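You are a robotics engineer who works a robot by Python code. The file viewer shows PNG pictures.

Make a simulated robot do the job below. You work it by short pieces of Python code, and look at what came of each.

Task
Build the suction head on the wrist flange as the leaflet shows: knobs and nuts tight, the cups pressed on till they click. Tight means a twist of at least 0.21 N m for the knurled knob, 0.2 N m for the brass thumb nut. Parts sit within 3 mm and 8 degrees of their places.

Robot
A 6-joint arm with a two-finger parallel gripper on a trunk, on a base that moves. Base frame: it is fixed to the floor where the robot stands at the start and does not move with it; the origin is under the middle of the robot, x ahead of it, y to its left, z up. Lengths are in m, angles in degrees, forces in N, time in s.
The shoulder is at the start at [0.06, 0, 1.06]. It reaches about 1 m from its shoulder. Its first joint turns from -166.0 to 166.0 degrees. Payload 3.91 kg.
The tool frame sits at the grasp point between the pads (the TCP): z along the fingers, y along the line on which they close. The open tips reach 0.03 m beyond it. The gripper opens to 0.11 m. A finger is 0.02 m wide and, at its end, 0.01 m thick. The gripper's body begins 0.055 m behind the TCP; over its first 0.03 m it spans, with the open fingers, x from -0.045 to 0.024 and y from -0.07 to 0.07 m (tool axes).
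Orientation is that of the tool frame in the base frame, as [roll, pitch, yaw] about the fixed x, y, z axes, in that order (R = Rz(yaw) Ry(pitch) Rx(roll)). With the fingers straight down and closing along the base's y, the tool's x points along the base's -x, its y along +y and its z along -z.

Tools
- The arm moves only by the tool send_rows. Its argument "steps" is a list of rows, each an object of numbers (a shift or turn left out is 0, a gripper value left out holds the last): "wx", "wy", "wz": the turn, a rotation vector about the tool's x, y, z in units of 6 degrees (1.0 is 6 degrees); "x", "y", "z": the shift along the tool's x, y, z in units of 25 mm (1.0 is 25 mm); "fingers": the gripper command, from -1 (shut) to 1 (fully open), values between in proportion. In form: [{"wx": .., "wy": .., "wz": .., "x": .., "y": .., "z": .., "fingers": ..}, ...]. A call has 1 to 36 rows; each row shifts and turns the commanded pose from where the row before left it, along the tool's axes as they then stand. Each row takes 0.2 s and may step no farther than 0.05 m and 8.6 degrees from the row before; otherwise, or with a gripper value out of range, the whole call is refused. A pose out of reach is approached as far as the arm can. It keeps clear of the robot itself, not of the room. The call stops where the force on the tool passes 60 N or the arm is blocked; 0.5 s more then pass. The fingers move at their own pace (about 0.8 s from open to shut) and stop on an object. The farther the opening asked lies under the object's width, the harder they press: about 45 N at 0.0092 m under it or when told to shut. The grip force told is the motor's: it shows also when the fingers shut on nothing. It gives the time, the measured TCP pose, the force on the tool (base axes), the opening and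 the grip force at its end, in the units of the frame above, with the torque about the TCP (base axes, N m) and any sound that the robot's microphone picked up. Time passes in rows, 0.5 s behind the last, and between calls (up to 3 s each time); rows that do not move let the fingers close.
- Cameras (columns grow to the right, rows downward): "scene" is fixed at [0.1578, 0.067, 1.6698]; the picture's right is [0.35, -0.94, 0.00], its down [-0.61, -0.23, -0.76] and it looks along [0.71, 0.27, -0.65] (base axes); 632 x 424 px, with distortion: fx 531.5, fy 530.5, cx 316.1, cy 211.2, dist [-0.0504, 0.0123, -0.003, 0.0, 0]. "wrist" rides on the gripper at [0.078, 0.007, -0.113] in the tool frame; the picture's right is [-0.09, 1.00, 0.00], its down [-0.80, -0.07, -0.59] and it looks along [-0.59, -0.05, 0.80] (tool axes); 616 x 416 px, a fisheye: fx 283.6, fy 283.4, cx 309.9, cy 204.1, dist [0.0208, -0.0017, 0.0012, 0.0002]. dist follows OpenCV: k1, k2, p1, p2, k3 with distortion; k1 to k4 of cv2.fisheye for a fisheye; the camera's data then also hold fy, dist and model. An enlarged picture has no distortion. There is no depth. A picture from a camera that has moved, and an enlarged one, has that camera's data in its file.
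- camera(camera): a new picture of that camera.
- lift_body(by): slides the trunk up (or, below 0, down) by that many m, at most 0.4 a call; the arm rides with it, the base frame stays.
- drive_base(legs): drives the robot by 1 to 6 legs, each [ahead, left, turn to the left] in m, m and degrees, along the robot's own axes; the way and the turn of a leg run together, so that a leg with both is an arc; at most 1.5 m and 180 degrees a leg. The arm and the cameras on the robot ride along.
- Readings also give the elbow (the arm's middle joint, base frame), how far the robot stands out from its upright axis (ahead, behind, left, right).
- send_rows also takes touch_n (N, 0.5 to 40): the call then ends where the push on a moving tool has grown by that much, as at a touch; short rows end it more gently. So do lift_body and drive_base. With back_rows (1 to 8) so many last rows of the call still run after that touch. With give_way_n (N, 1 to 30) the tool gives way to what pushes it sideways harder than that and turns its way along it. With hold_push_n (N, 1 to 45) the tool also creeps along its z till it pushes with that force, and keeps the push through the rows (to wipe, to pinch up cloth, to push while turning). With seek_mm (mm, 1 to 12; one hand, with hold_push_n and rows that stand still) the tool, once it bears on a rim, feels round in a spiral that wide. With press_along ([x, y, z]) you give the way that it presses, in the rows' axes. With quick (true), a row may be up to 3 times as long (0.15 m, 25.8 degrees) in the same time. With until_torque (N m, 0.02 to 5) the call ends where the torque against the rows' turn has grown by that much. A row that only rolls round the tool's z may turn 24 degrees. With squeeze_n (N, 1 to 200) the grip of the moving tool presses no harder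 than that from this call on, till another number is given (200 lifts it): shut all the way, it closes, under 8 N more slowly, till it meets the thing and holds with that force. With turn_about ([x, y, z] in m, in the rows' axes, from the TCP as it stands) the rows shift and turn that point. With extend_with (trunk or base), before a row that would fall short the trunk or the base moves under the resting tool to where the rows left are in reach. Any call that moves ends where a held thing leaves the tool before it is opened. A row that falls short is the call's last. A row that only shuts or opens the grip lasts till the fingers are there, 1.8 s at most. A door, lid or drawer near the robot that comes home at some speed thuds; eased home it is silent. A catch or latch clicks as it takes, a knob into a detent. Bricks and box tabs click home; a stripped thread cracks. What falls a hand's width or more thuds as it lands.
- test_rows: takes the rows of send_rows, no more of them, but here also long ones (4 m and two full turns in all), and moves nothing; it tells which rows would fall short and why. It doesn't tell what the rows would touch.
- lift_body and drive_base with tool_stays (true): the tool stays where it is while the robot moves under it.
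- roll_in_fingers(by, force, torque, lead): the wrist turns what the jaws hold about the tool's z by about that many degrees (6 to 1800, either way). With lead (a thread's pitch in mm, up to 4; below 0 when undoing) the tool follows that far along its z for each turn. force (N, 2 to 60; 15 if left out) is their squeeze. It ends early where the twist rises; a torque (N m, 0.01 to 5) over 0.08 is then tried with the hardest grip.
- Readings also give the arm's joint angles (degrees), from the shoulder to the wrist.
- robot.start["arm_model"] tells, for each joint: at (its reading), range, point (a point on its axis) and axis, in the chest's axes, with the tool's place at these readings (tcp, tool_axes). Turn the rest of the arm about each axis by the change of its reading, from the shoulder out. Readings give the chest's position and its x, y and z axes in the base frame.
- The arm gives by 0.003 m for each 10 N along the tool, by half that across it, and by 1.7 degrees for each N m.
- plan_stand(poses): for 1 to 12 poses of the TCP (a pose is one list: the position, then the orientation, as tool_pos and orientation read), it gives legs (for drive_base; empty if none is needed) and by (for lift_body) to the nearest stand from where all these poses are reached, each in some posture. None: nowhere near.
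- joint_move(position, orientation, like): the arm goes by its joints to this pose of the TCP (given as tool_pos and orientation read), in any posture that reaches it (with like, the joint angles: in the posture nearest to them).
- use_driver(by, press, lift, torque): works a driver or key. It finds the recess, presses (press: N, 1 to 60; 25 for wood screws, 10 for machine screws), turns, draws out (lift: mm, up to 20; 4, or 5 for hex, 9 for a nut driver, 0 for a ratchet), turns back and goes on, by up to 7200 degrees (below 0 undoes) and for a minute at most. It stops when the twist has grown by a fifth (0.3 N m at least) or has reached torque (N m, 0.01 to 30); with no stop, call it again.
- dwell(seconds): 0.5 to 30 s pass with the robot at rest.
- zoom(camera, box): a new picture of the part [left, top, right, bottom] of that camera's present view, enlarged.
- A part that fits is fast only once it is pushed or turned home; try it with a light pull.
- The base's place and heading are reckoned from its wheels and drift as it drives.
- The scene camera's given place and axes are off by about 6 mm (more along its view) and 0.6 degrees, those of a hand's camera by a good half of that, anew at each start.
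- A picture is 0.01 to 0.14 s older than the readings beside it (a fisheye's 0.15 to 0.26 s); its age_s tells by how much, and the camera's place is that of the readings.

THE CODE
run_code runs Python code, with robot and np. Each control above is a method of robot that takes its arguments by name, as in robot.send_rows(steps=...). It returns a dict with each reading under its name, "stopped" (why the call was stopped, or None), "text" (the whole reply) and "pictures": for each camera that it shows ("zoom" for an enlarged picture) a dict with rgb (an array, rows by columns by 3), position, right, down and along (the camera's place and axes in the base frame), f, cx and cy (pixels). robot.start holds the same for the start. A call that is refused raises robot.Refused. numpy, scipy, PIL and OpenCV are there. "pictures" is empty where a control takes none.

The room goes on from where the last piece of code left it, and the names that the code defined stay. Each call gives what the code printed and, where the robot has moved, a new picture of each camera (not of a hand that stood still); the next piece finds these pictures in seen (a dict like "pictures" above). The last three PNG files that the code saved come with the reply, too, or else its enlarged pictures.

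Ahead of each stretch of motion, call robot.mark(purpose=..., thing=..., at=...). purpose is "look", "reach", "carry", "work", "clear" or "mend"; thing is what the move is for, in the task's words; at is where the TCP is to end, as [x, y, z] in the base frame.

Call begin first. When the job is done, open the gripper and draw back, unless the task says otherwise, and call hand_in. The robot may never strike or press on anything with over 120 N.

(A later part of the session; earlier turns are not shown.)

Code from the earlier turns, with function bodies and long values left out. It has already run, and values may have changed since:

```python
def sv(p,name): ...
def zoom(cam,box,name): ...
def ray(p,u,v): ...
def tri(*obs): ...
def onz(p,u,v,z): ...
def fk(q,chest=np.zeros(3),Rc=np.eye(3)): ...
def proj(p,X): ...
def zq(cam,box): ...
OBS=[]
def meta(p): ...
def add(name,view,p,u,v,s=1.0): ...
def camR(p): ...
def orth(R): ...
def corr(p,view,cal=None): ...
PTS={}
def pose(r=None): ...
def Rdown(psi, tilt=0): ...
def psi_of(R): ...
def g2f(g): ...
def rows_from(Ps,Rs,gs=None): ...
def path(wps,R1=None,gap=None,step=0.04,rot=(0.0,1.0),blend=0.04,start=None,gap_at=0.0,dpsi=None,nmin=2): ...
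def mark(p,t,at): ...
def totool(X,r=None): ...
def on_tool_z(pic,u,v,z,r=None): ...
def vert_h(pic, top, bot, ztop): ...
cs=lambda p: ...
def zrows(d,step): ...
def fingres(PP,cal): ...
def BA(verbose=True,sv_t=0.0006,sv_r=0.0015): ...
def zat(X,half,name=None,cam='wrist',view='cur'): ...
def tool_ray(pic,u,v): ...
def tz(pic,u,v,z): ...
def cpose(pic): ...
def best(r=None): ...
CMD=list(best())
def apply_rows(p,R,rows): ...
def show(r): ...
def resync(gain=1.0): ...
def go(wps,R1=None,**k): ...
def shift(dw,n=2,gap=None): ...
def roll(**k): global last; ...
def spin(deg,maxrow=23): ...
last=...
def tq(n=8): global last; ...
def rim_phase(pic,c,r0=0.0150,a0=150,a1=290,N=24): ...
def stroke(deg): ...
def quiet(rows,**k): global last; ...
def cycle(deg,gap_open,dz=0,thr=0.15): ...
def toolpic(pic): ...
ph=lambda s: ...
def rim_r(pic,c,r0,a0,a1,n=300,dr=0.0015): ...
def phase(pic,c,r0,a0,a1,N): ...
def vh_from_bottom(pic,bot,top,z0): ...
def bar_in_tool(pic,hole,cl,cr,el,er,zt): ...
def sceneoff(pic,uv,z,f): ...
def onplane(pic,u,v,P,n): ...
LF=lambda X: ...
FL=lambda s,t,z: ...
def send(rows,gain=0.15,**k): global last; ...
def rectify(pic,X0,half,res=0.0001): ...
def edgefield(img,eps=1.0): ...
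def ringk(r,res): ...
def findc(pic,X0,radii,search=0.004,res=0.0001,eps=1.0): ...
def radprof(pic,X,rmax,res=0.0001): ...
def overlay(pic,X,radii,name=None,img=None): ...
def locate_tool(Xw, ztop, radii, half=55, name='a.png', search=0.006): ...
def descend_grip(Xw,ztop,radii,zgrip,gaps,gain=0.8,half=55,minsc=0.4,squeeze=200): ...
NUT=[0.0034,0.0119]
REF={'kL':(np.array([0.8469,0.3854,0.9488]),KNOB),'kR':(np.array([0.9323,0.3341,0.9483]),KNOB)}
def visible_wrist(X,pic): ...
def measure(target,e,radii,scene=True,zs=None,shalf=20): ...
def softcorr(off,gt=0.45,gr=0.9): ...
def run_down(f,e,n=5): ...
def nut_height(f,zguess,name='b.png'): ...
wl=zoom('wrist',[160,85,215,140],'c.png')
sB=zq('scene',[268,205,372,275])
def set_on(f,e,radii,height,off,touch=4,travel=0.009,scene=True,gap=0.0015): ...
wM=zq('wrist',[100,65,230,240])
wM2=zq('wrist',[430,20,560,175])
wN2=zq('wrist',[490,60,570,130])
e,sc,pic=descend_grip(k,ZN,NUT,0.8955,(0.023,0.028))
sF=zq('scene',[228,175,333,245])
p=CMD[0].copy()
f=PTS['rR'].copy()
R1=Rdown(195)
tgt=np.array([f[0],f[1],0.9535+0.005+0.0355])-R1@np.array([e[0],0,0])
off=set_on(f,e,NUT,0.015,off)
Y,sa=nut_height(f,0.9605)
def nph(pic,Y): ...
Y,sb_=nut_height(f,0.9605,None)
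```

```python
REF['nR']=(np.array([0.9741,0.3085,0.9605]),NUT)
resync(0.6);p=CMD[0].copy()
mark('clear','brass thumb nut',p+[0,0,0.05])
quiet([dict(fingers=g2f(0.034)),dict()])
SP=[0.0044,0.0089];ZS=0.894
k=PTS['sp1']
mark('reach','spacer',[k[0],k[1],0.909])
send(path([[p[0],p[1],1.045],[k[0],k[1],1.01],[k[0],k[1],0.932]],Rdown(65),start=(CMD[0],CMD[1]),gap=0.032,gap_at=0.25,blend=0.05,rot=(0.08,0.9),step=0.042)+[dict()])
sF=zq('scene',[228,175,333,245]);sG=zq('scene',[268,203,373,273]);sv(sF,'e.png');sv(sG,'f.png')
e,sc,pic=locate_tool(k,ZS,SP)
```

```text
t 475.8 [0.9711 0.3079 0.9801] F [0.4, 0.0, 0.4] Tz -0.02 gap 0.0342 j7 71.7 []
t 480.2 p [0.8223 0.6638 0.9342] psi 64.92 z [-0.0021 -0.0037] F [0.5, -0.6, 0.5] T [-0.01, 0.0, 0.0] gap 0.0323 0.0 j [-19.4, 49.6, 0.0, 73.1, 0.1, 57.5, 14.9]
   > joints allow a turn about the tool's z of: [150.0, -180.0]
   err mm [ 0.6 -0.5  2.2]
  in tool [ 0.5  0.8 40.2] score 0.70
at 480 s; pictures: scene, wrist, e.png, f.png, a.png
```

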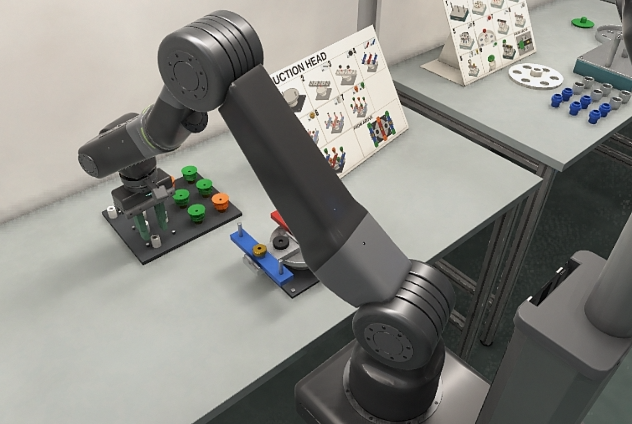

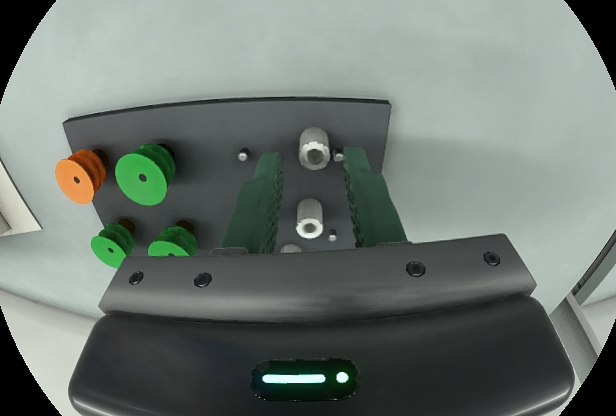

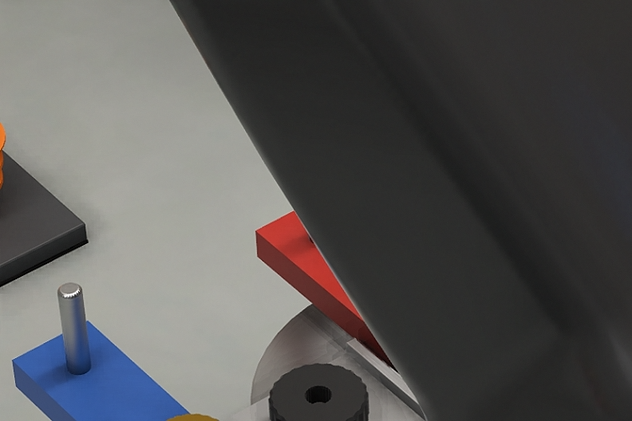

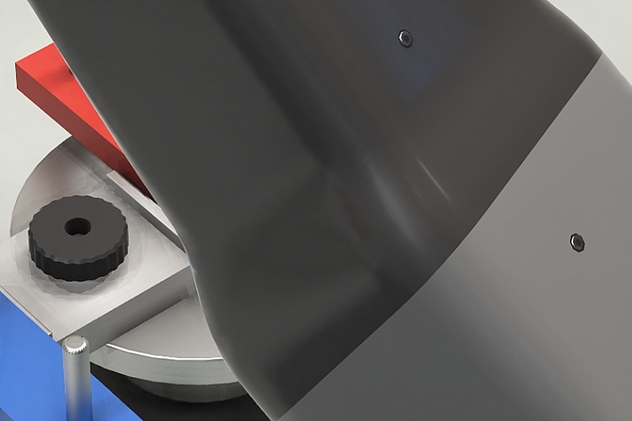

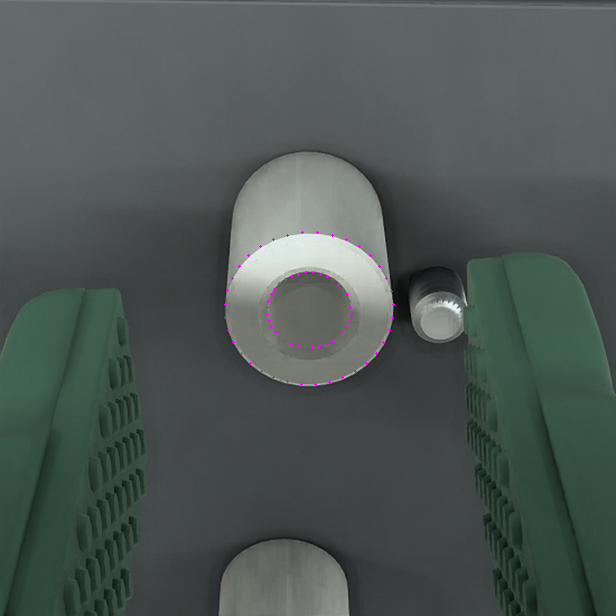

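```python
add('sLf','S',sF,69,289,1);add('sMf','S',sF,315.5,160,1);add('sRf','S',sF,541,45,1);add('sMn','S',sF,567,361,1);add('sLn','S',sG,76,344,1);add('sRn','S',sB,559,49,1)
add('sLf','WN',wN2,329,364,2);add('sLf','WM',wM,199,560,1.5);add('sMf','WM',wM,468,171,1.5);add('scr1','WM',wM,492.5,264.5,1.5);add('sRn','WM',wM2,341,533,1.5);add('rR','WM',wM2,129,236,1);add('sLn','WL',wl,311,369,2)
BA(verbose=['sLf','sMf','sLn','sRn','rL','rM','rR'])
nv=np.array([np.cos(np.radians(59.24)),np.sin(np.radians(59.24)),0])
ST={}
for n,c in(('L','rL'),('M','rM'),('R','rR')):
    for s_,sg in(('f',1),('n',-1)):
        o=[o for o in OBS if o[0]=='s'+n+s_ and o[1]=='S'][0]
        zs=PTS[c][2]+0.027;X=onz(cs(o[2]),o[3],o[4],zs);nom=PTS[c]+sg*0.065*nv;nom[2]=zs
        ST[n+s_]=0.7*X+0.3*nom;print(n+s_,X,((X-nom)*1000).round(1))
o,d=tool_ray(pic,308,152);t=((e[0]+0.009)-o[0])/d[0];print('spacer height',(o+t*d)[2]-e[2])
o,d=tool_ray(pic,438,322);o2,d2=tool_ray(pic,436,268);zb_=e[2]+0.025;B_=o2+d2*(zb_-o2[2])/d2[2];t=((B_[0]-0.0035)-o[0])/d[0];print('peg height',zb_-(o+t*d)[2])
```

```text
S [ 0.0013 -0.0017  0.015  -0.0033  0.0038  0.0008] 
W [-0.0012 -0.0013  0.01   -0.0022 -0.0021 -0.0022] sd [0.0002 0.0005 0.0008 0.0012 0.001  0.0011] 
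B [-0.005  -0.0001 -0.02  ] rms 0.46066908272957846 priors [-0.8 -0.8 -0.1 -0.4 -0.7 -0.1  0. ]
W8 [-1.   0.2 -0.1  0.   0.7  0.3]
WL [ 0.2 -0.1  0.2 -0.1 -0.2  0. ]
WM [-0.7  1.  -0.1  1.1  1.4  0.2]
WN [-0.1 -0.5 -0.5 -0.6  0.1  0. ]
rM [0.8886 0.3596 0.9537] sd [0.2 0.2 0.9]
rL [0.803  0.4106 0.9541] sd [0.3 0.2 0.9]
rR [0.9741 0.3085 0.9535] sd [0.3 0.3 1. ]
sLf [0.8361 0.4657 0.9802] sd [0.4 0.4 1. ]
sMf [0.9222 0.4157 0.9803] sd [0.4 0.3 1. ]
sLn [0.7695 0.3536 0.9807] sd [0.7 0.4 1.2]
sRn [0.9411 0.2535 0.98  ] sd [0.4 0.4 1. ]
Lf [0.8351 0.4652 0.9811] [-1.1 -1.2  0. ]
Ln [0.7691 0.3534 0.9811] [-0.6 -1.3  0. ]
Mf [0.9217 0.4152 0.9807] [-0.1 -0.2  0. ]
Mn [0.856  0.3041 0.9807] [0.6 0.4 0. ]
Rf [1.0068 0.3644 0.9805] [-0.5  0.   0. ]
Rn [0.9407 0.2534 0.9805] [-0.2  0.7  0. ]
spacer height 0.02139442112051579
peg height 0.007354532365474148
at 480 s; pictures: none, as the robot has not moved
```

```python
ST={'Lf':[0.8360,0.4657,0.9805],'Ln':[0.7695,0.3538,0.9807],'Mf':[0.9220,0.4155,0.9803],'Mn':[0.8558,0.3040,0.9803],'Rf':[1.0072,0.3645,0.980],'Rn':[0.9410,0.2533,0.980]}
ST={k_:np.array(v) for k_,v in ST.items()}
def carry_to(name,e,thing,below,zc,psi=None,via=(),lift=None,gap=0.005):
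    p=CMD[0].copy();f=ST[name]
    if psi is None: psi=np.degrees(np.arctan2(f[1]-0.067,f[0]-0.158))
    R1=Rdown(psi);tgt=np.array([f[0],f[1],f[2]+gap+below])-R1@np.array([e[0],0,0])
    mark('carry',thing,tgt)
    send(path([[p[0],p[1],lift or zc-0.04],*via,[tgt[0],tgt[1],zc],tgt],R1,start=(CMD[0],CMD[1]),blend=0.045,rot=(0.12,0.9),step=0.038)+[dict(),dict()]);return f
e,sc,pic=descend_grip(k,ZS,SP,0.9115,(0.015,0.020))
f=carry_to('Ln',e,'spacer',e[2]+0.022,1.06)
off=measure(f,e,SP)
```

```text
in tool [ 0.4  0.6 40.2] score 0.70
t 481.4 p [0.8217 0.662  0.9108] psi 64.92 z [-0.0021 -0.0037] F [-0.4, -0.4, 0.5] T [0.01, -0.03, -0.02] gap 0.0323 0.1 j [-19.5, 51.5, 0.0, 74.1, 0.1, 54.6, 15.0]
   > joints allow a turn about the tool's z of: [150.0, -180.0]
   err mm [ 0.1 -1.6 -0.7]
t 482.2 [0.8223 0.662  0.9112] F [0.5, -0.2, 0.1] Tz 0.0 gap 0.0156 j7 15.0 []
  in tool [-2.6 -0.3 17.2] score 0.51
t 486.3 p [0.77   0.3545 1.024 ] psi 25.35 z [-0.0011 -0.0063] F [0.2, 0.0, 0.4] T [-0.02, -0.03, -0.03] gap 0.0156 45.0 j [-18.7, 7.8, 0.0, 120.8, 0.0, 51.8, 53.8]
   > mean force: [0.15, -0.28, -0.26]
   > joints allow a turn about the tool's z of: [110.0, -220.0]
   err mm [ 2.8  1.8 -0.9]
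  scene: target-part [-4.5 -1.2] score 0.56
  readings: target-part [-2.9 -1.4] | FUSED [ -3.8  -0.9 -26.7] dz 0.6 | cmd-meas [-1.7 -1.1  0.5]
at 486 s; pictures: scene, wrist, a.png, b.png
```

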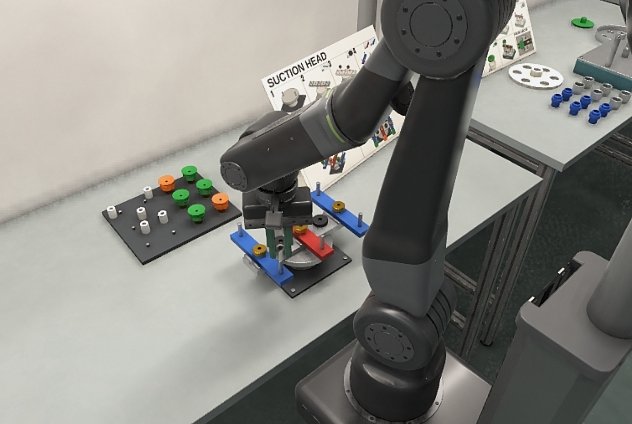

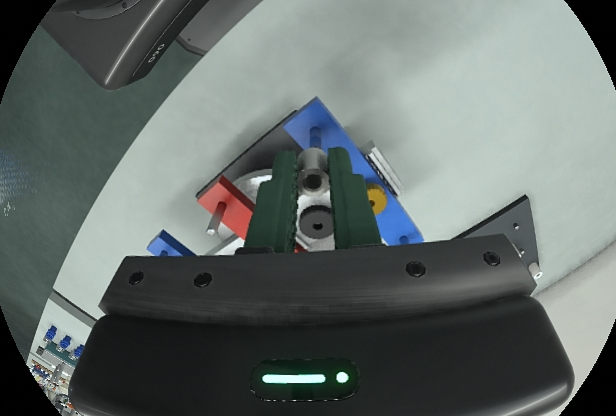

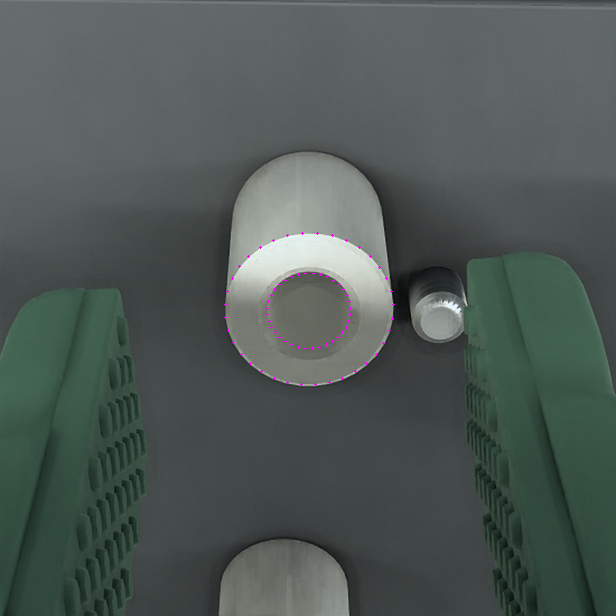

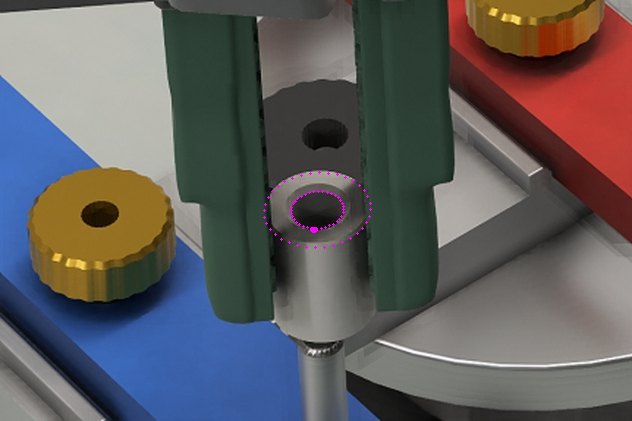

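```python
w50=zoom('wrist',[275,115,355,205],'a.png');tp=toolpic(w50)
p,R=best()
for zz in(0.0152,0.0172,0.0192):
    X,sc=findc(tp,np.array([e[0],e[1],zz]),[0.0053,0.0086]);print(X,sc,radprof(tp,X,0.011))
print('stud foot pred',proj(tp,[R.T@(np.array([f[0],f[1],0.946])-p)]),R.T@(np.array([f[0],f[1],0.946])-p))
```

```text
a.png 6.58 times; it has an f, cx and cy of its own 1865.7 272.8 610.0 (616, 616, 3)
[-0.0021 -0.0003  0.0152] 0.5888840373676364 [(3.9, np.float64(0.58)), (5.3, np.float64(0.6)), (8.6, np.float64(0.69)), (9.4, np.float64(0.3))]
[-0.0034 -0.0005  0.0172] 0.5717788721635091 [(3.9, np.float64(0.53)), (5.4, np.float64(0.62)), (8.7, np.float64(0.65)), (9.6, np.float64(0.28))]
[-0.0047 -0.0007  0.0192] 0.5240585191571039 [(3.9, np.float64(0.44)), (5.4, np.float64(0.63)), (8.8, np.float64(0.54)), (9.7, np.float64(0.26))]
stud foot pred [[293.7442 121.8311]] [ 0.0004 -0.      0.078 ]
at 486 s; pictures: a.png
```

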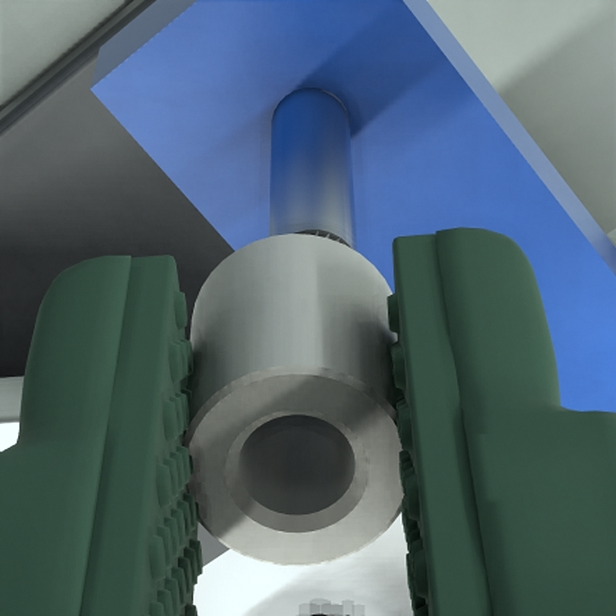

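```python
SP=[0.0053,0.0086];e=np.array([-0.003,-0.0004,0.0167])
def slide_on(f,e,off,scene=True):
    g=-off[2]-0.022
    if np.hypot(*off[:2])>0.002:
        send(shift(softcorr(off)+[0,0,-max(0,g-0.002)],2),gain=0)
        off=measure(f,e,SP,scene);g=-off[2]-0.022
        assert np.hypot(*off[:2])<0.0028
    mark('carry','spacer',[CMD[0][0],CMD[0][1],0.946+0.022+e[2]])
    send(shift(softcorr(off,0.5,0.8)+[0,0,-max(0.0005,g-0.001)],2)+zrows(0.006,0.002)+zrows(0.024,0.005)+zrows(0.009,0.002),touch_n=6)
    ztop=best()[0][2]-e[2];print('spacer top z',round(ztop,4));return ztop
ztop=slide_on(f,e,np.array([-0.0035,-0.0003,-0.0267]))
s51=zat([f[0],f[1],0.968],22,'b.png',cam='scene')
```

```text
tang 3.1 rad -1.7
t 487.0 p [0.7673 0.352  1.0203] psi 25.30 z [-0.0011 -0.0063] F [0.2, 0.2, -0.1] T [0.0, 0.0, -0.02] gap 0.0156 44.9 j [-19.4, 7.9, 0.0, 121.5, 0.0, 51.0, 54.6]
   > joints allow a turn about the tool's z of: [110.0, -220.0]
   err mm [ 1.  -0.6 -1.5]
  scene: target-part [-1.8  0.3] score 0.64
  readings: target-part [-0.7  1. ] | FUSED [ -1.2   0.6 -23.5] dz 0.6 | cmd-meas [-1.   0.6  1.5]
  tang 1.3 rad 0.1
t 488.6 p [0.7662 0.3529 1.0181] psi 25.30 z [-0.0011 -0.0063] F [1.1, 0.3, 0.1] T [0.02, 0.0, -0.01] gap 0.0156 45.0 j [-19.6, 8.2, 0.0, 121.7, 0.0, 50.5, 54.8]
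   > joints allow a turn about the tool's z of: [110.0, -220.0]
   > stopped in row 5: the force on the tool changed by as much as was asked; the commanded pose now lies on the row's line, as far along as the tool got
   z resync [ 0.4 -0.  35.8]
spacer top z 1.0014
at 489 s; pictures: scene, wrist, b.png
```

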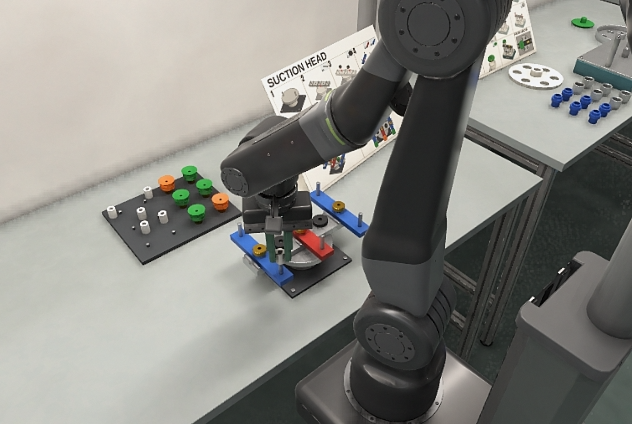

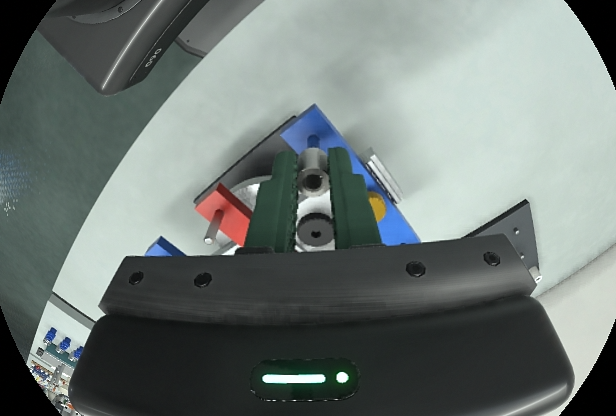

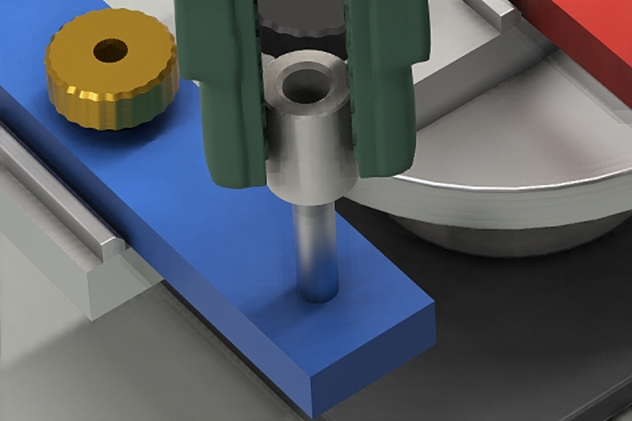

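```python
off=measure(f,e,SP)
w52=zoom('wrist',[275,115,355,205],'a.png');tp=toolpic(w52);p,R=best()
print(findc(tp,e,SP))
print('stud foot pred',proj(tp,[R.T@(np.array([f[0],f[1],0.946])-p)]),R.T@(np.array([f[0],f[1],0.946])-p))
```

```text
scene: target-part [-0.8 -0.4] score 0.62
  readings: target-part [0.4 0.1] | FUSED [ -0.1  -0.1 -21.3] dz 0.6 | cmd-meas [-0.3  0.  -0. ]
a.png 6.58 times; it has an f, cx and cy of its own 1865.7 272.8 610.0 (616, 616, 3)
(array([-0.003 , -0.0005,  0.0167]), 0.5808697353362381)
stud foot pred [[295.6569 183.0318]] [-0.0036 -0.0002  0.0721]
at 489 s; pictures: b.png, a.png
```

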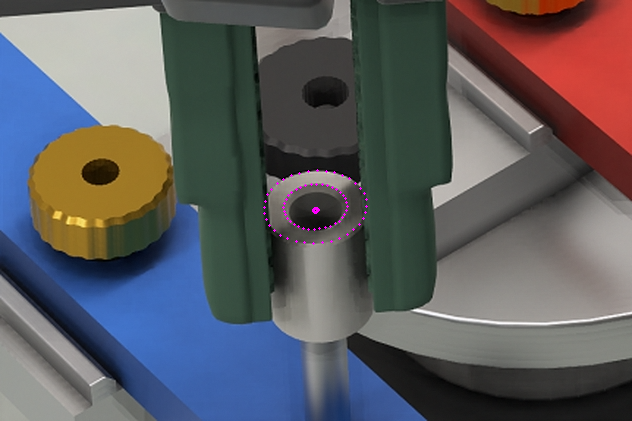

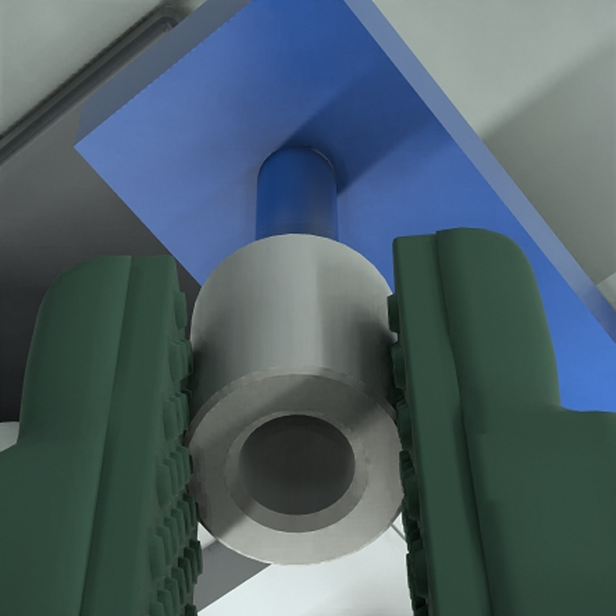

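```python
send(shift([0.0005,0.0001,-0.001],1)+zrows(0.004,0.001)+zrows(0.023,0.005)+zrows(0.009,0.002),touch_n=10)
print('spacer top z',best()[0][2]-e[2])
s51=zat([f[0],f[1],0.968],22,'b.png',cam='scene')
```

```text
t 492.4 p [0.7665 0.3536 0.9858] psi 25.34 z [ 0.0006 -0.0043] F [3.1, 0.2, 0.5] T [0.01, -0.04, -0.01] gap 0.0156 45.6 j [-19.7, 13.2, 0.0, 124.2, -0.1, 42.8, 54.9]
   > joints allow a turn about the tool's z of: [110.0, -220.0]
   > stopped in row 15: the force on the tool changed by as much as was asked; the commanded pose now lies on the row's line, as far along as the tool got
   z resync [0.1 0.6 4.8]
spacer top z 0.9691406824298664
at 492 s; pictures: scene, wrist, b.png
```

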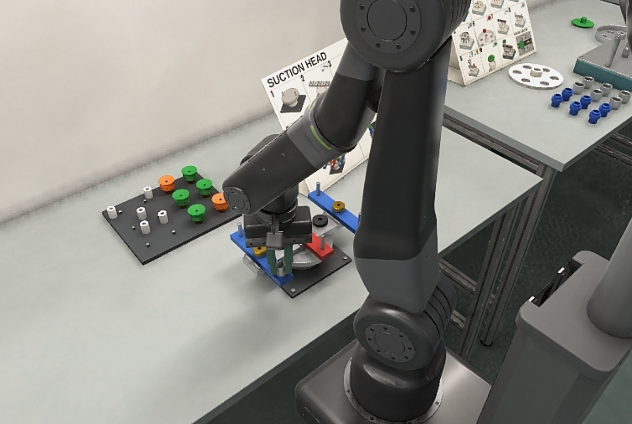

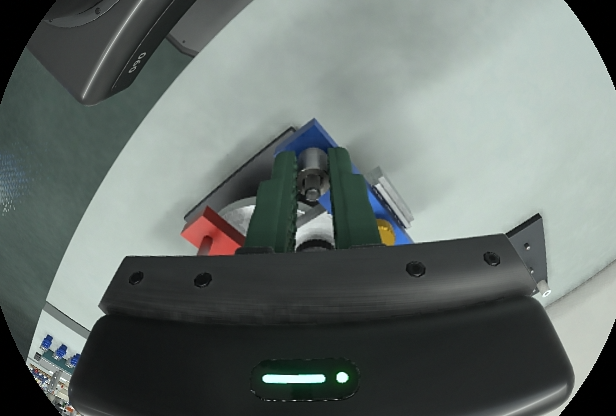

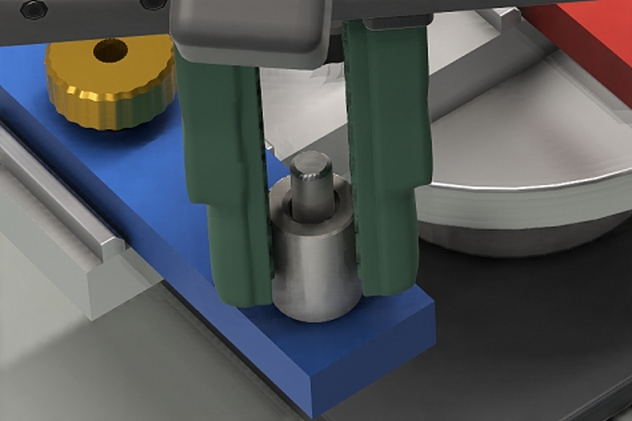

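```python
def fetch(k,psi,thing,prev,gap_rel,gap_open,zhover,zgrip,zc=1.05,via=()):
    p=CMD[0].copy()
    mark('clear',prev,p+[0,0,0.05])
    quiet([dict(fingers=g2f(gap_rel)),dict()])
    mark('reach',thing,[k[0],k[1],zgrip])
    send(path([[p[0],p[1],zc],*via,[k[0],k[1],max(1.0,zhover+0.065)],[k[0],k[1],zhover]],Rdown(psi),start=(CMD[0],CMD[1]),gap=gap_open,gap_at=0.25,blend=0.045,rot=(0.12,0.9),step=0.042)+[dict()])
def slide_on(f,e,off,scene=True):
    g=-off[2]-0.022
    if np.hypot(*off[:2])>0.0015:
        send(shift(softcorr(off)+[0,0,-max(0,g-0.002)],2),gain=0)
        off=measure(f,e,SP,scene);g=-off[2]-0.022
        assert np.hypot(*off[:2])<0.0025
    mark('carry','spacer',[CMD[0][0],CMD[0][1],0.946+0.022+e[2]])
    send(shift(softcorr(off,0.6,0.9)+[0,0,-max(0.0005,g-0.001)],2)+zrows(0.006,0.0015)+zrows(0.024,0.005)+zrows(0.009,0.002),touch_n=10)
    ztop=best()[0][2]-e[2];print('spacer top z',round(ztop,4));return ztop
k=PTS['sp2']
fetch(k,68,'spacer','spacer',0.028,0.032,0.932,0.9115)
e,sc,pic=descend_grip(k,ZS,SP,0.9115,(0.014,0.020))
f=carry_to('Mn',e,'spacer',e[2]+0.022,1.06)
off=measure(f,e,SP)
```

```text
t 493.1 [0.7657 0.353  0.9856] F [0.8, -0.6, 0.4] Tz 0.02 gap 0.0275 j7 54.6 []
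t 496.9 p [0.8494 0.7094 0.9318] psi 67.90 z [ 0.0005 -0.0009] F [0.3, 0.4, 0.2] T [-0.04, 0.04, 0.0] gap 0.0317 0.1 j [-17.7, 55.2, 0.0, 62.0, 0.0, 62.8, 10.3]
   > joints allow a turn about the tool's z of: [160.0, -180.0]
   err mm [-2.2 -0.8 -0.2]
  in tool [-1.6 -1.3 37.8] score 0.51
t 498.0 p [0.8516 0.7088 0.9123] psi 67.90 z [ 0.0005 -0.0009] F [-0.2, 0.0, -0.4] T [0.0, 0.0, 0.02] gap 0.0317 0.1 j [-17.5, 56.8, 0.0, 62.5, 0.0, 60.7, 10.1]
   > joints allow a turn about the tool's z of: [160.0, -180.0]
   err mm [ 0.4 -1.5  0.8]
t 498.8 [0.8518 0.709  0.9126] F [0.2, -0.6, -0.7] Tz 0.0 gap 0.0168 j7 10.1 []
  in tool [-3.1 -0.3 18.6] score 0.52
t 503.3 p [0.8531 0.3052 1.024 ] psi 18.71 z [-0.0041  0.0008] F [0.4, 0.4, -0.3] T [-0.01, 0.0, -0.01] gap 0.0168 45.1 j [2.3, 8.6, 0.0, 119.8, 0.3, 51.7, 39.3]
   > mean force: [0.09, 0.27, -0.36]
   > joints allow a turn about the tool's z of: [130.0, -210.0]
   err mm [ 0.2  2.2 -1.9]
  scene: target-part [-1.9 -2.3] score 0.69
  wrist kL target-part [-0.7 -1.6] score 0.64
  wrist nL target-part [-0.2 -2. ] score 0.85
  readings: target-part [-0.3 -1.9] | FUSED [ -0.4  -1.7 -26.1] dz 1.0 | cmd-meas [-0.1 -1.3  1.1]
at 503 s; pictures: scene, wrist, b.png, a.png
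```

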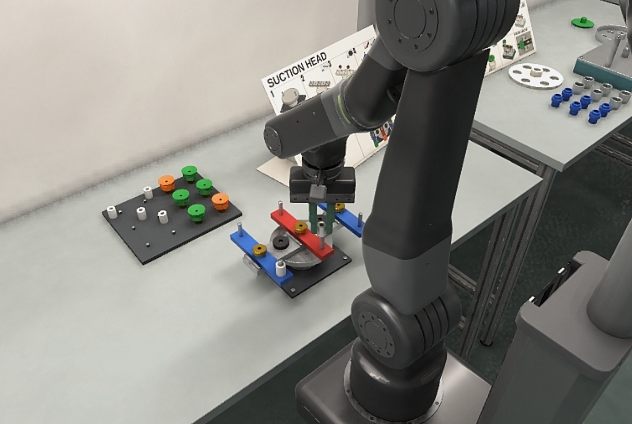

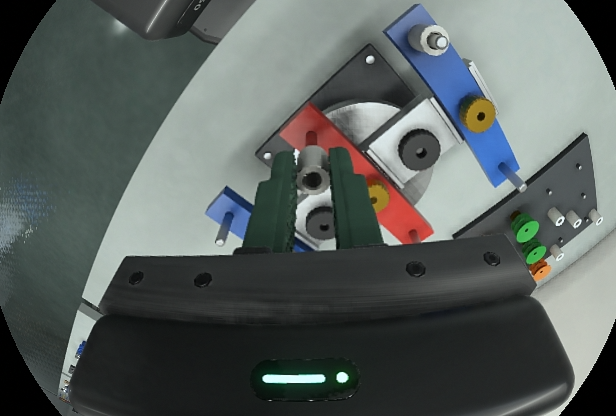

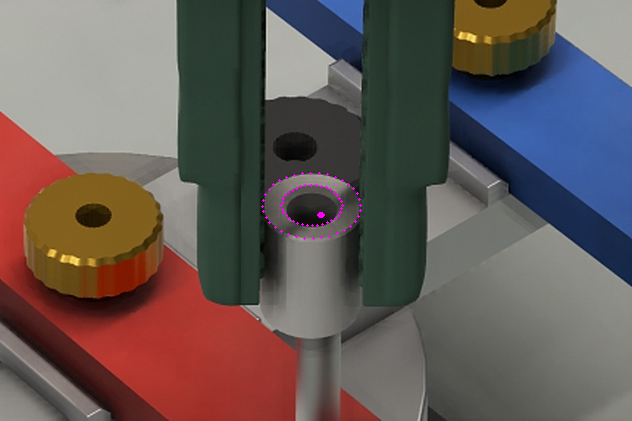

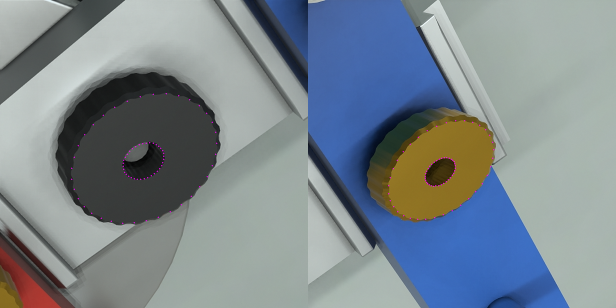

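```python
ZS=0.895;HS=0.0235
def slide_on(f,e,off,scene=True):
    g=-off[2]-HS
    if np.hypot(*off[:2])>0.0015:
        send(shift(softcorr(off)+[0,0,-max(0,g-0.002)],2),gain=0)
        off=measure(f,e,SP,scene);g=-off[2]-HS
        assert np.hypot(*off[:2])<0.0025
    mark('carry','spacer',[CMD[0][0],CMD[0][1],0.946+HS+e[2]])
    send(shift(softcorr(off,0.6,0.9)+[0,0,-max(0.0005,g-0.001)],2)+zrows(0.006,0.0015)+zrows(0.024,0.005)+zrows(0.009,0.002),touch_n=10)
    ztop=best()[0][2]-e[2];print('spacer top z',round(ztop,4));return ztop
w53=zq('wrist',[275,115,355,205]);e,sc=findc(toolpic(w53),e+[0,0,-0.001],SP);print(e,sc)
off=measure(f,e,SP)
ztop=slide_on(f,e,off)
s51=zat([f[0],f[1],0.968],22,'b.png',cam='scene')
import os
def drop(*ns):
    for n in ns:
        if os.path.exists(n): os.remove(n)
drop('a.png')
```

```text
[-0.0025 -0.0003  0.0176] 0.6618792294677305
  scene: target-part [-0.8 -2. ] score 0.68
  wrist kL target-part [-0.1 -1.4] score 0.64
  wrist nL target-part [ 0.4 -1.8] score 0.85
  readings: target-part [ 0.3 -1.7] | FUSED [  0.1  -1.6 -26.8] dz 0.7 | cmd-meas [-0.1 -1.3  1.1]
  tang -1.2 rad -1.0
t 503.9 p [0.8518 0.3027 1.024 ] psi 18.67 z [-0.0034  0.0022] F [-0.4, 0.4, 1.1] T [-0.03, 0.0, 0.02] gap 0.0168 44.8 j [2.4, 8.3, 0.0, 120.1, 0.4, 51.6, 39.2]
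   > joints allow a turn about the tool's z of: [130.0, -210.0]
   err mm [-0.9 -0.1  0.2]
  scene: target-part [-0.3 -0.1] score 0.72
  wrist kL target-part [ 0.6 -0.9] score 0.62
  wrist nL target-part [ 1.1 -1.1] score 0.86
  readings: target-part [1.6 0.7] | FUSED [  1.2   0.3 -27.6] dz 1.4 | cmd-meas [ 0.9  0.1 -0.2]
  tang -0.7 rad 1.1
t 507.7 p [0.854  0.3036 0.9863] psi 18.70 z [-0.0031  0.002 ] F [-0.1, 0.9, 1.2] T [0.03, -0.01, 0.03] gap 0.0168 44.8 j [2.7, 14.2, 0.0, 122.8, 0.4, 43.0, 38.8]
   > joints allow a turn about the tool's z of: [130.0, -210.0]
   > stopped in row 16: the force on the tool changed by as much as was asked; the commanded pose now lies on the row's line, as far along as the tool got
   z resync [0.3 0.3 4.6]
spacer top z 0.9687
at 508 s; pictures: scene, wrist, b.png
```

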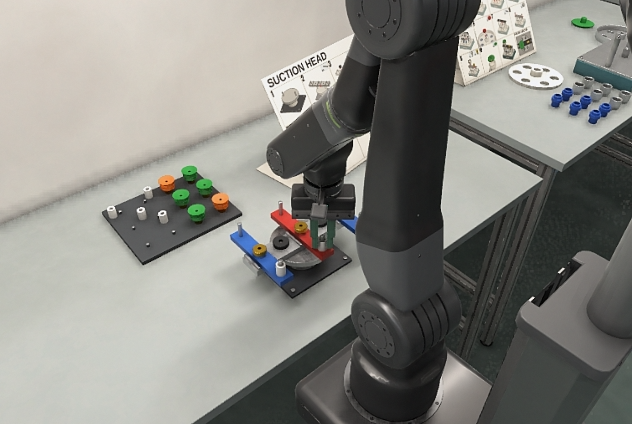

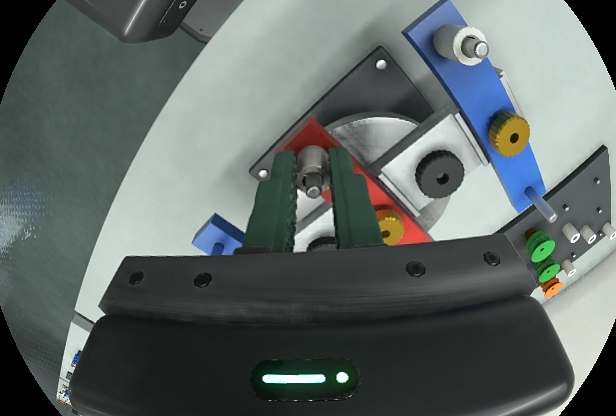

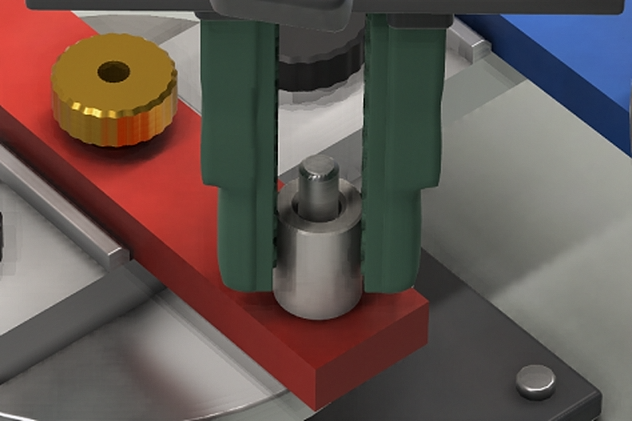

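```python
def descend_grip(Xw,ztop,radii,zgrip,gaps,gain=0.9,half=55,minsc=0.4,squeeze=200,bias=0.0012):
    e,sc,pic=locate_tool(Xw,ztop,radii,half,name=None)
    assert sc>minsc,'not found'
    p,R=best();hw=p+R@e
    t=CMD[0].copy();t[:2]+=gain*(hw[:2]-CMD[0][:2]);t[2]=zgrip;t-=R[:,0]*bias
    go([t],Rdown(psi_of(CMD[1])),nmin=4)
    quiet([dict(fingers=-1)],squeeze_n=squeeze)
    assert gaps[0]<last['finger_gap']<gaps[1]
    return locate_tool(hw,ztop,radii,half,name='c.png',search=0.004)
k=PTS['sp5']
fetch(k,64,'spacer','spacer',0.028,0.032,0.932,0.9115)
e,sc,pic=descend_grip(k,ZS,SP,0.9115,(0.014,0.020))
f=carry_to('Rn',e,'spacer',e[2]+HS,1.06,psi=18)
off=measure(f,e,SP);drop('c.png')
```

```text
t 508.4 [0.8534 0.3035 0.9859] F [-0.8, -0.4, 0.2] Tz -0.03 gap 0.0274 j7 38.9 []
t 512.6 p [0.895  0.6905 0.9337] psi 63.90 z [-0.0004 -0.0006] F [0.0, -0.5, -0.4] T [0.0, 0.0, 0.06] gap 0.0319 0.0 j [-13.2, 54.8, 0.0, 62.5, 0.0, 62.7, 9.8]
   > joints allow a turn about the tool's z of: [160.0, -180.0]
   err mm [ 0.2 -0.1  1.7]
  in tool [ 0.3  0.9 38.7] score 0.61
t 513.7 p [0.8941 0.6903 0.9128] psi 63.90 z [-0.0001  0.0003] F [-0.7, 0.5, -0.2] T [0.02, 0.0, 0.0] gap 0.0319 0.1 j [-13.3, 56.4, 0.0, 63.1, 0.0, 60.4, 9.9]
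   > joints allow a turn about the tool's z of: [160.0, -180.0]
   err mm [-0.5 -1.4  1.3]
t 514.7 [0.8936 0.6913 0.9121] F [0.8, 0.0, 0.2] Tz 0.01 gap 0.0159 j7 10.0 []
  in tool [ 0.2 -0.3 17.1] score 0.54
t 519.2 p [0.9397 0.2556 1.027 ] psi 18.10 z [-0.0007 -0.0003] F [0.7, 0.3, 0.4] T [0.02, 0.0, -0.01] gap 0.0159 45.2 j [21.7, 13.5, 0.0, 113.7, 0.0, 52.9, 20.7]
   > mean force: [-0.18, 0.04, -0.32]
   > joints allow a turn about the tool's z of: [150.0, -190.0]
   err mm [-1.6  2.3  1.5]
  scene: target-part [ 2.  -1.7] score 0.61
  wrist kR target-part [ 1.3 -1.1] score 0.63
  wrist nM target-part [ 1.6 -1.9] score 0.85
  readings: target-part [ 1.5 -2. ] | FUSED [  1.4  -1.8 -29.6] dz -0.4 | cmd-meas [ 0.9 -1.4 -0.9]
at 519 s; pictures: scene, wrist, b.png, a.png
```

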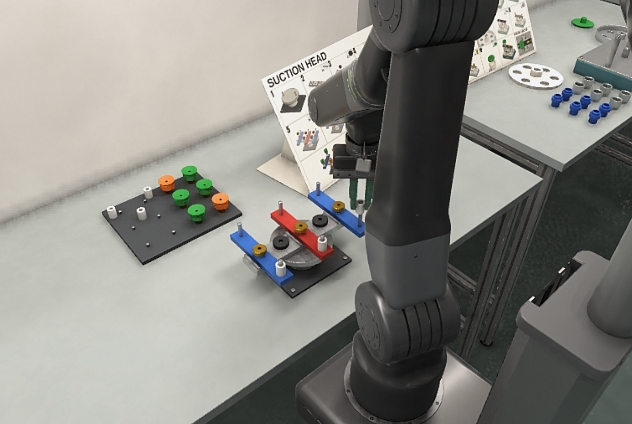

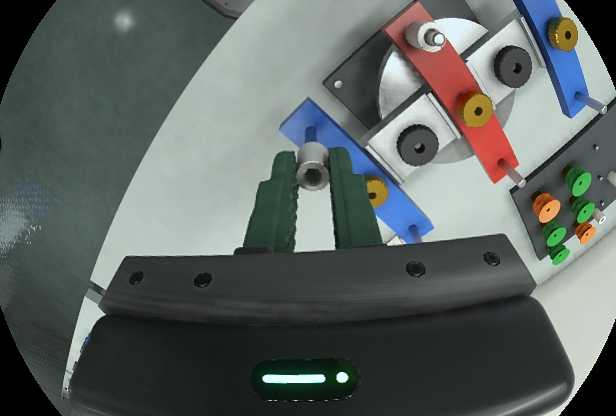

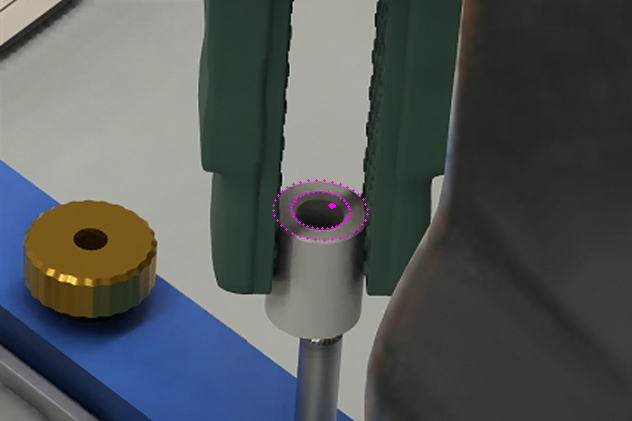

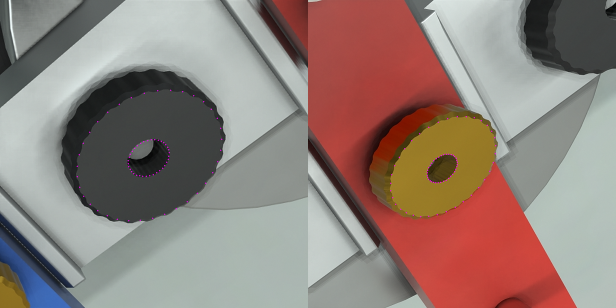

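```python
ztop=slide_on(f,e,off)
s51=zat([f[0],f[1],0.968],22,'b.png',cam='scene');drop('a.png')
```

```text
tang -2.2 rad 0.5
t 520.1 p [0.9404 0.2542 1.0221] psi 18.05 z [-0.0007 -0.0003] F [0.4, -0.7, -0.2] T [0.02, 0.0, -0.02] gap 0.0159 45.2 j [22.0, 14.1, 0.0, 114.1, 0.0, 51.9, 20.5]
   > joints allow a turn about the tool's z of: [150.0, -190.0]
   err mm [-1.   0.6 -0. ]
  scene: target-part [ 1.  -0.6] score 0.62
  wrist kR target-part [ 0.3 -0.6] score 0.58
  wrist nM target-part [ 0.4 -1.3] score 0.85
  readings: target-part [ 0.8 -0.5] | FUSED [  0.4  -0.8 -24.8] dz -0.2 | cmd-meas [ 1.  -0.6  0. ]
  tang -0.9 rad 0.0
t 523.8 p [0.9416 0.253  0.9872] psi 18.08 z [-0.0017  0.0015] F [-2.8, 3.6, 0.8] T [0.06, 0.02, 0.0] gap 0.0158 45.2 j [22.4, 18.7, 0.0, 116.4, 0.2, 45.0, 19.9]
   > joints allow a turn about the tool's z of: [150.0, -190.0]
   > stopped in row 16: the force on the tool changed by as much as was asked; the commanded pose now lies on the row's line, as far along as the tool got
   z resync [-0.1 -0.1  4.6]
spacer top z 0.9701
at 524 s; pictures: scene, wrist, b.png
```

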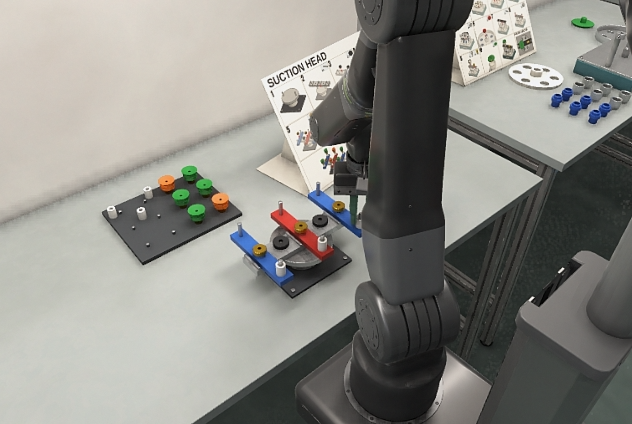

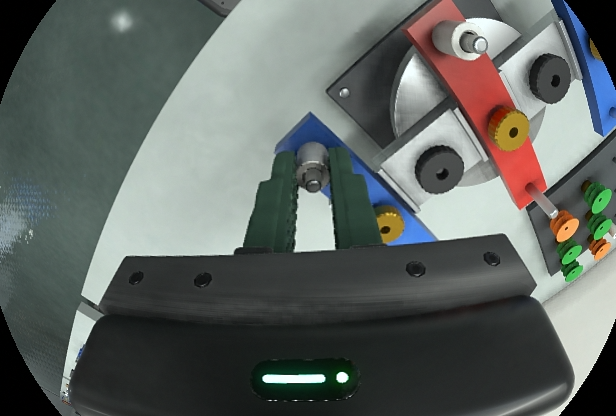

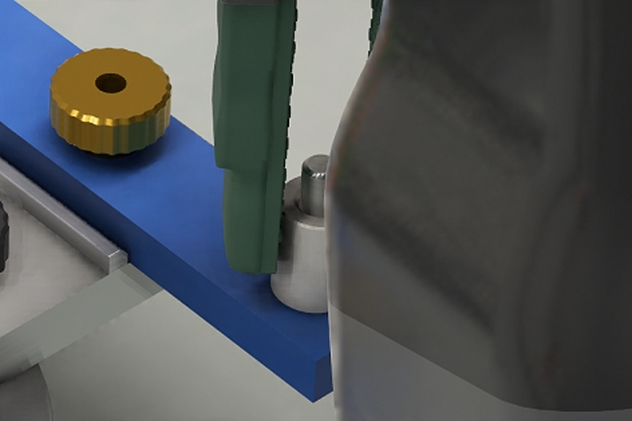

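```python
def do_spacer(pk,psi,stud,zc=1.05):
    global e,f,off
    k=PTS[pk]
    fetch(k,psi,'spacer','spacer',0.028,0.032,0.932,0.9115)
    e,sc,pic=descend_grip(k,ZS,SP,0.9115,(0.014,0.020))
    f=carry_to(stud,e,'spacer',e[2]+HS,zc)
    off=measure(f,e,SP)
    ztop=slide_on(f,e,off)
    zat([f[0],f[1],0.968],22,'b.png',cam='scene');drop('a.png','c.png')
do_spacer('sp3',68,'Lf')
```

```text
t 524.5 [0.9422 0.2526 0.9879] F [0.3, 0.3, 0.2] Tz -0.01 gap 0.0281 j7 19.8 []
t 528.9 p [0.8896 0.7422 0.9323] psi 68.03 z [-0.003  -0.0034] F [-0.5, -0.3, 1.5] T [0.02, -0.04, 0.03] gap 0.032 0.0 j [-14.9, 60.5, 0.0, 50.8, 0.1, 68.9, 7.3]
   > joints allow a turn about the tool's z of: [160.0, -180.0]
   err mm [ 1.2 -0.3  0.3]
  in tool [-1.   0.8 37.3] score 0.53
t 529.9 p [0.8904 0.7429 0.9117] psi 68.08 z [-0.003  -0.0034] F [0.6, 0.2, 0.5] T [0.0, -0.03, 0.0] gap 0.032 0.0 j [-14.8, 62.1, 0.0, 51.1, 0.1, 67.0, 7.1]
   > joints allow a turn about the tool's z of: [160.0, -180.0]
   err mm [ 0.8 -1.4  0.2]
t 530.7 [0.8917 0.7432 0.9114] F [-1.3, -0.6, 0.6] Tz -0.01 gap 0.0166 j7 7.1 []
  in tool [ 0.6 -0.1 16.4] score 0.64
t 533.6 p [0.8399 0.4685 1.0258] psi 30.49 z [-0.002  0.003] F [-0.1, 0.2, 0.4] T [0.0, -0.01, -0.01] gap 0.0166 45.0 j [-11.8, 23.2, 0.0, 101.0, 0.2, 55.7, 41.7]
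   > mean force: [0.26, 0.27, -0.3]
   > joints allow a turn about the tool's z of: [130.0, -210.0]
   err mm [3.5 2.5 0.4]
  scene: target-part [-3.1 -2.1] score 0.61
  wrist kL target-part [-3.6 -2.6] score 0.68
  wrist nL target-part [-3.4 -2.4] score 0.87
  wrist nM target-part [-3.2 -2.8] score 0.88
  readings: target-part [-3.5 -2.4] | FUSED [ -3.6  -2.5 -28.4] dz -0.5 | cmd-meas [-2.1 -1.5 -0.2]
  tang 2.1 rad -3.8
t 534.9 p [0.8351 0.4645 1.0237] psi 30.49 z [-0.002  0.003] F [0.0, -0.5, -0.1] T [-0.02, -0.02, -0.03] gap 0.0166 45.0 j [-12.2, 22.8, 0.0, 102.0, 0.2, 55.1, 42.1]
   > joints allow a turn about the tool's z of: [130.0, -210.0]
   err mm [-0.4  0.2  1.1]
  scene: target-part [0.5 1.8] score 0.60
  wrist kL target-part [-0.5  2.1] score 0.71
  wrist nL target-part [-0.1  2.2] score 0.88
  wrist nM target-part [-0.3  2. ] score 0.89
  readings: target-part [1.4 1.5] | FUSED [  0.1   1.9 -26.8] dz 0.1 | cmd-meas [ 0.4 -0.2 -1.1]
  tang 0.8 rad 1.8
t 538.7 p [0.8355 0.4655 0.9867] psi 30.57 z [0.0001 0.0073] F [2.0, 0.9, 1.9] T [0.04, -0.06, -0.01] gap 0.0166 44.6 j [-12.3, 26.8, 0.0, 104.3, 0.1, 48.4, 42.2]
   > joints allow a turn about the tool's z of: [130.0, -210.0]
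   > stopped in row 16: the force on the tool changed by as much as was asked; the commanded pose now lies on the row's line, as far along as the tool got
   z resync [-0.3 -0.5  5.4]
spacer top z 0.9703
at 539 s; pictures: scene, wrist, b.png
```

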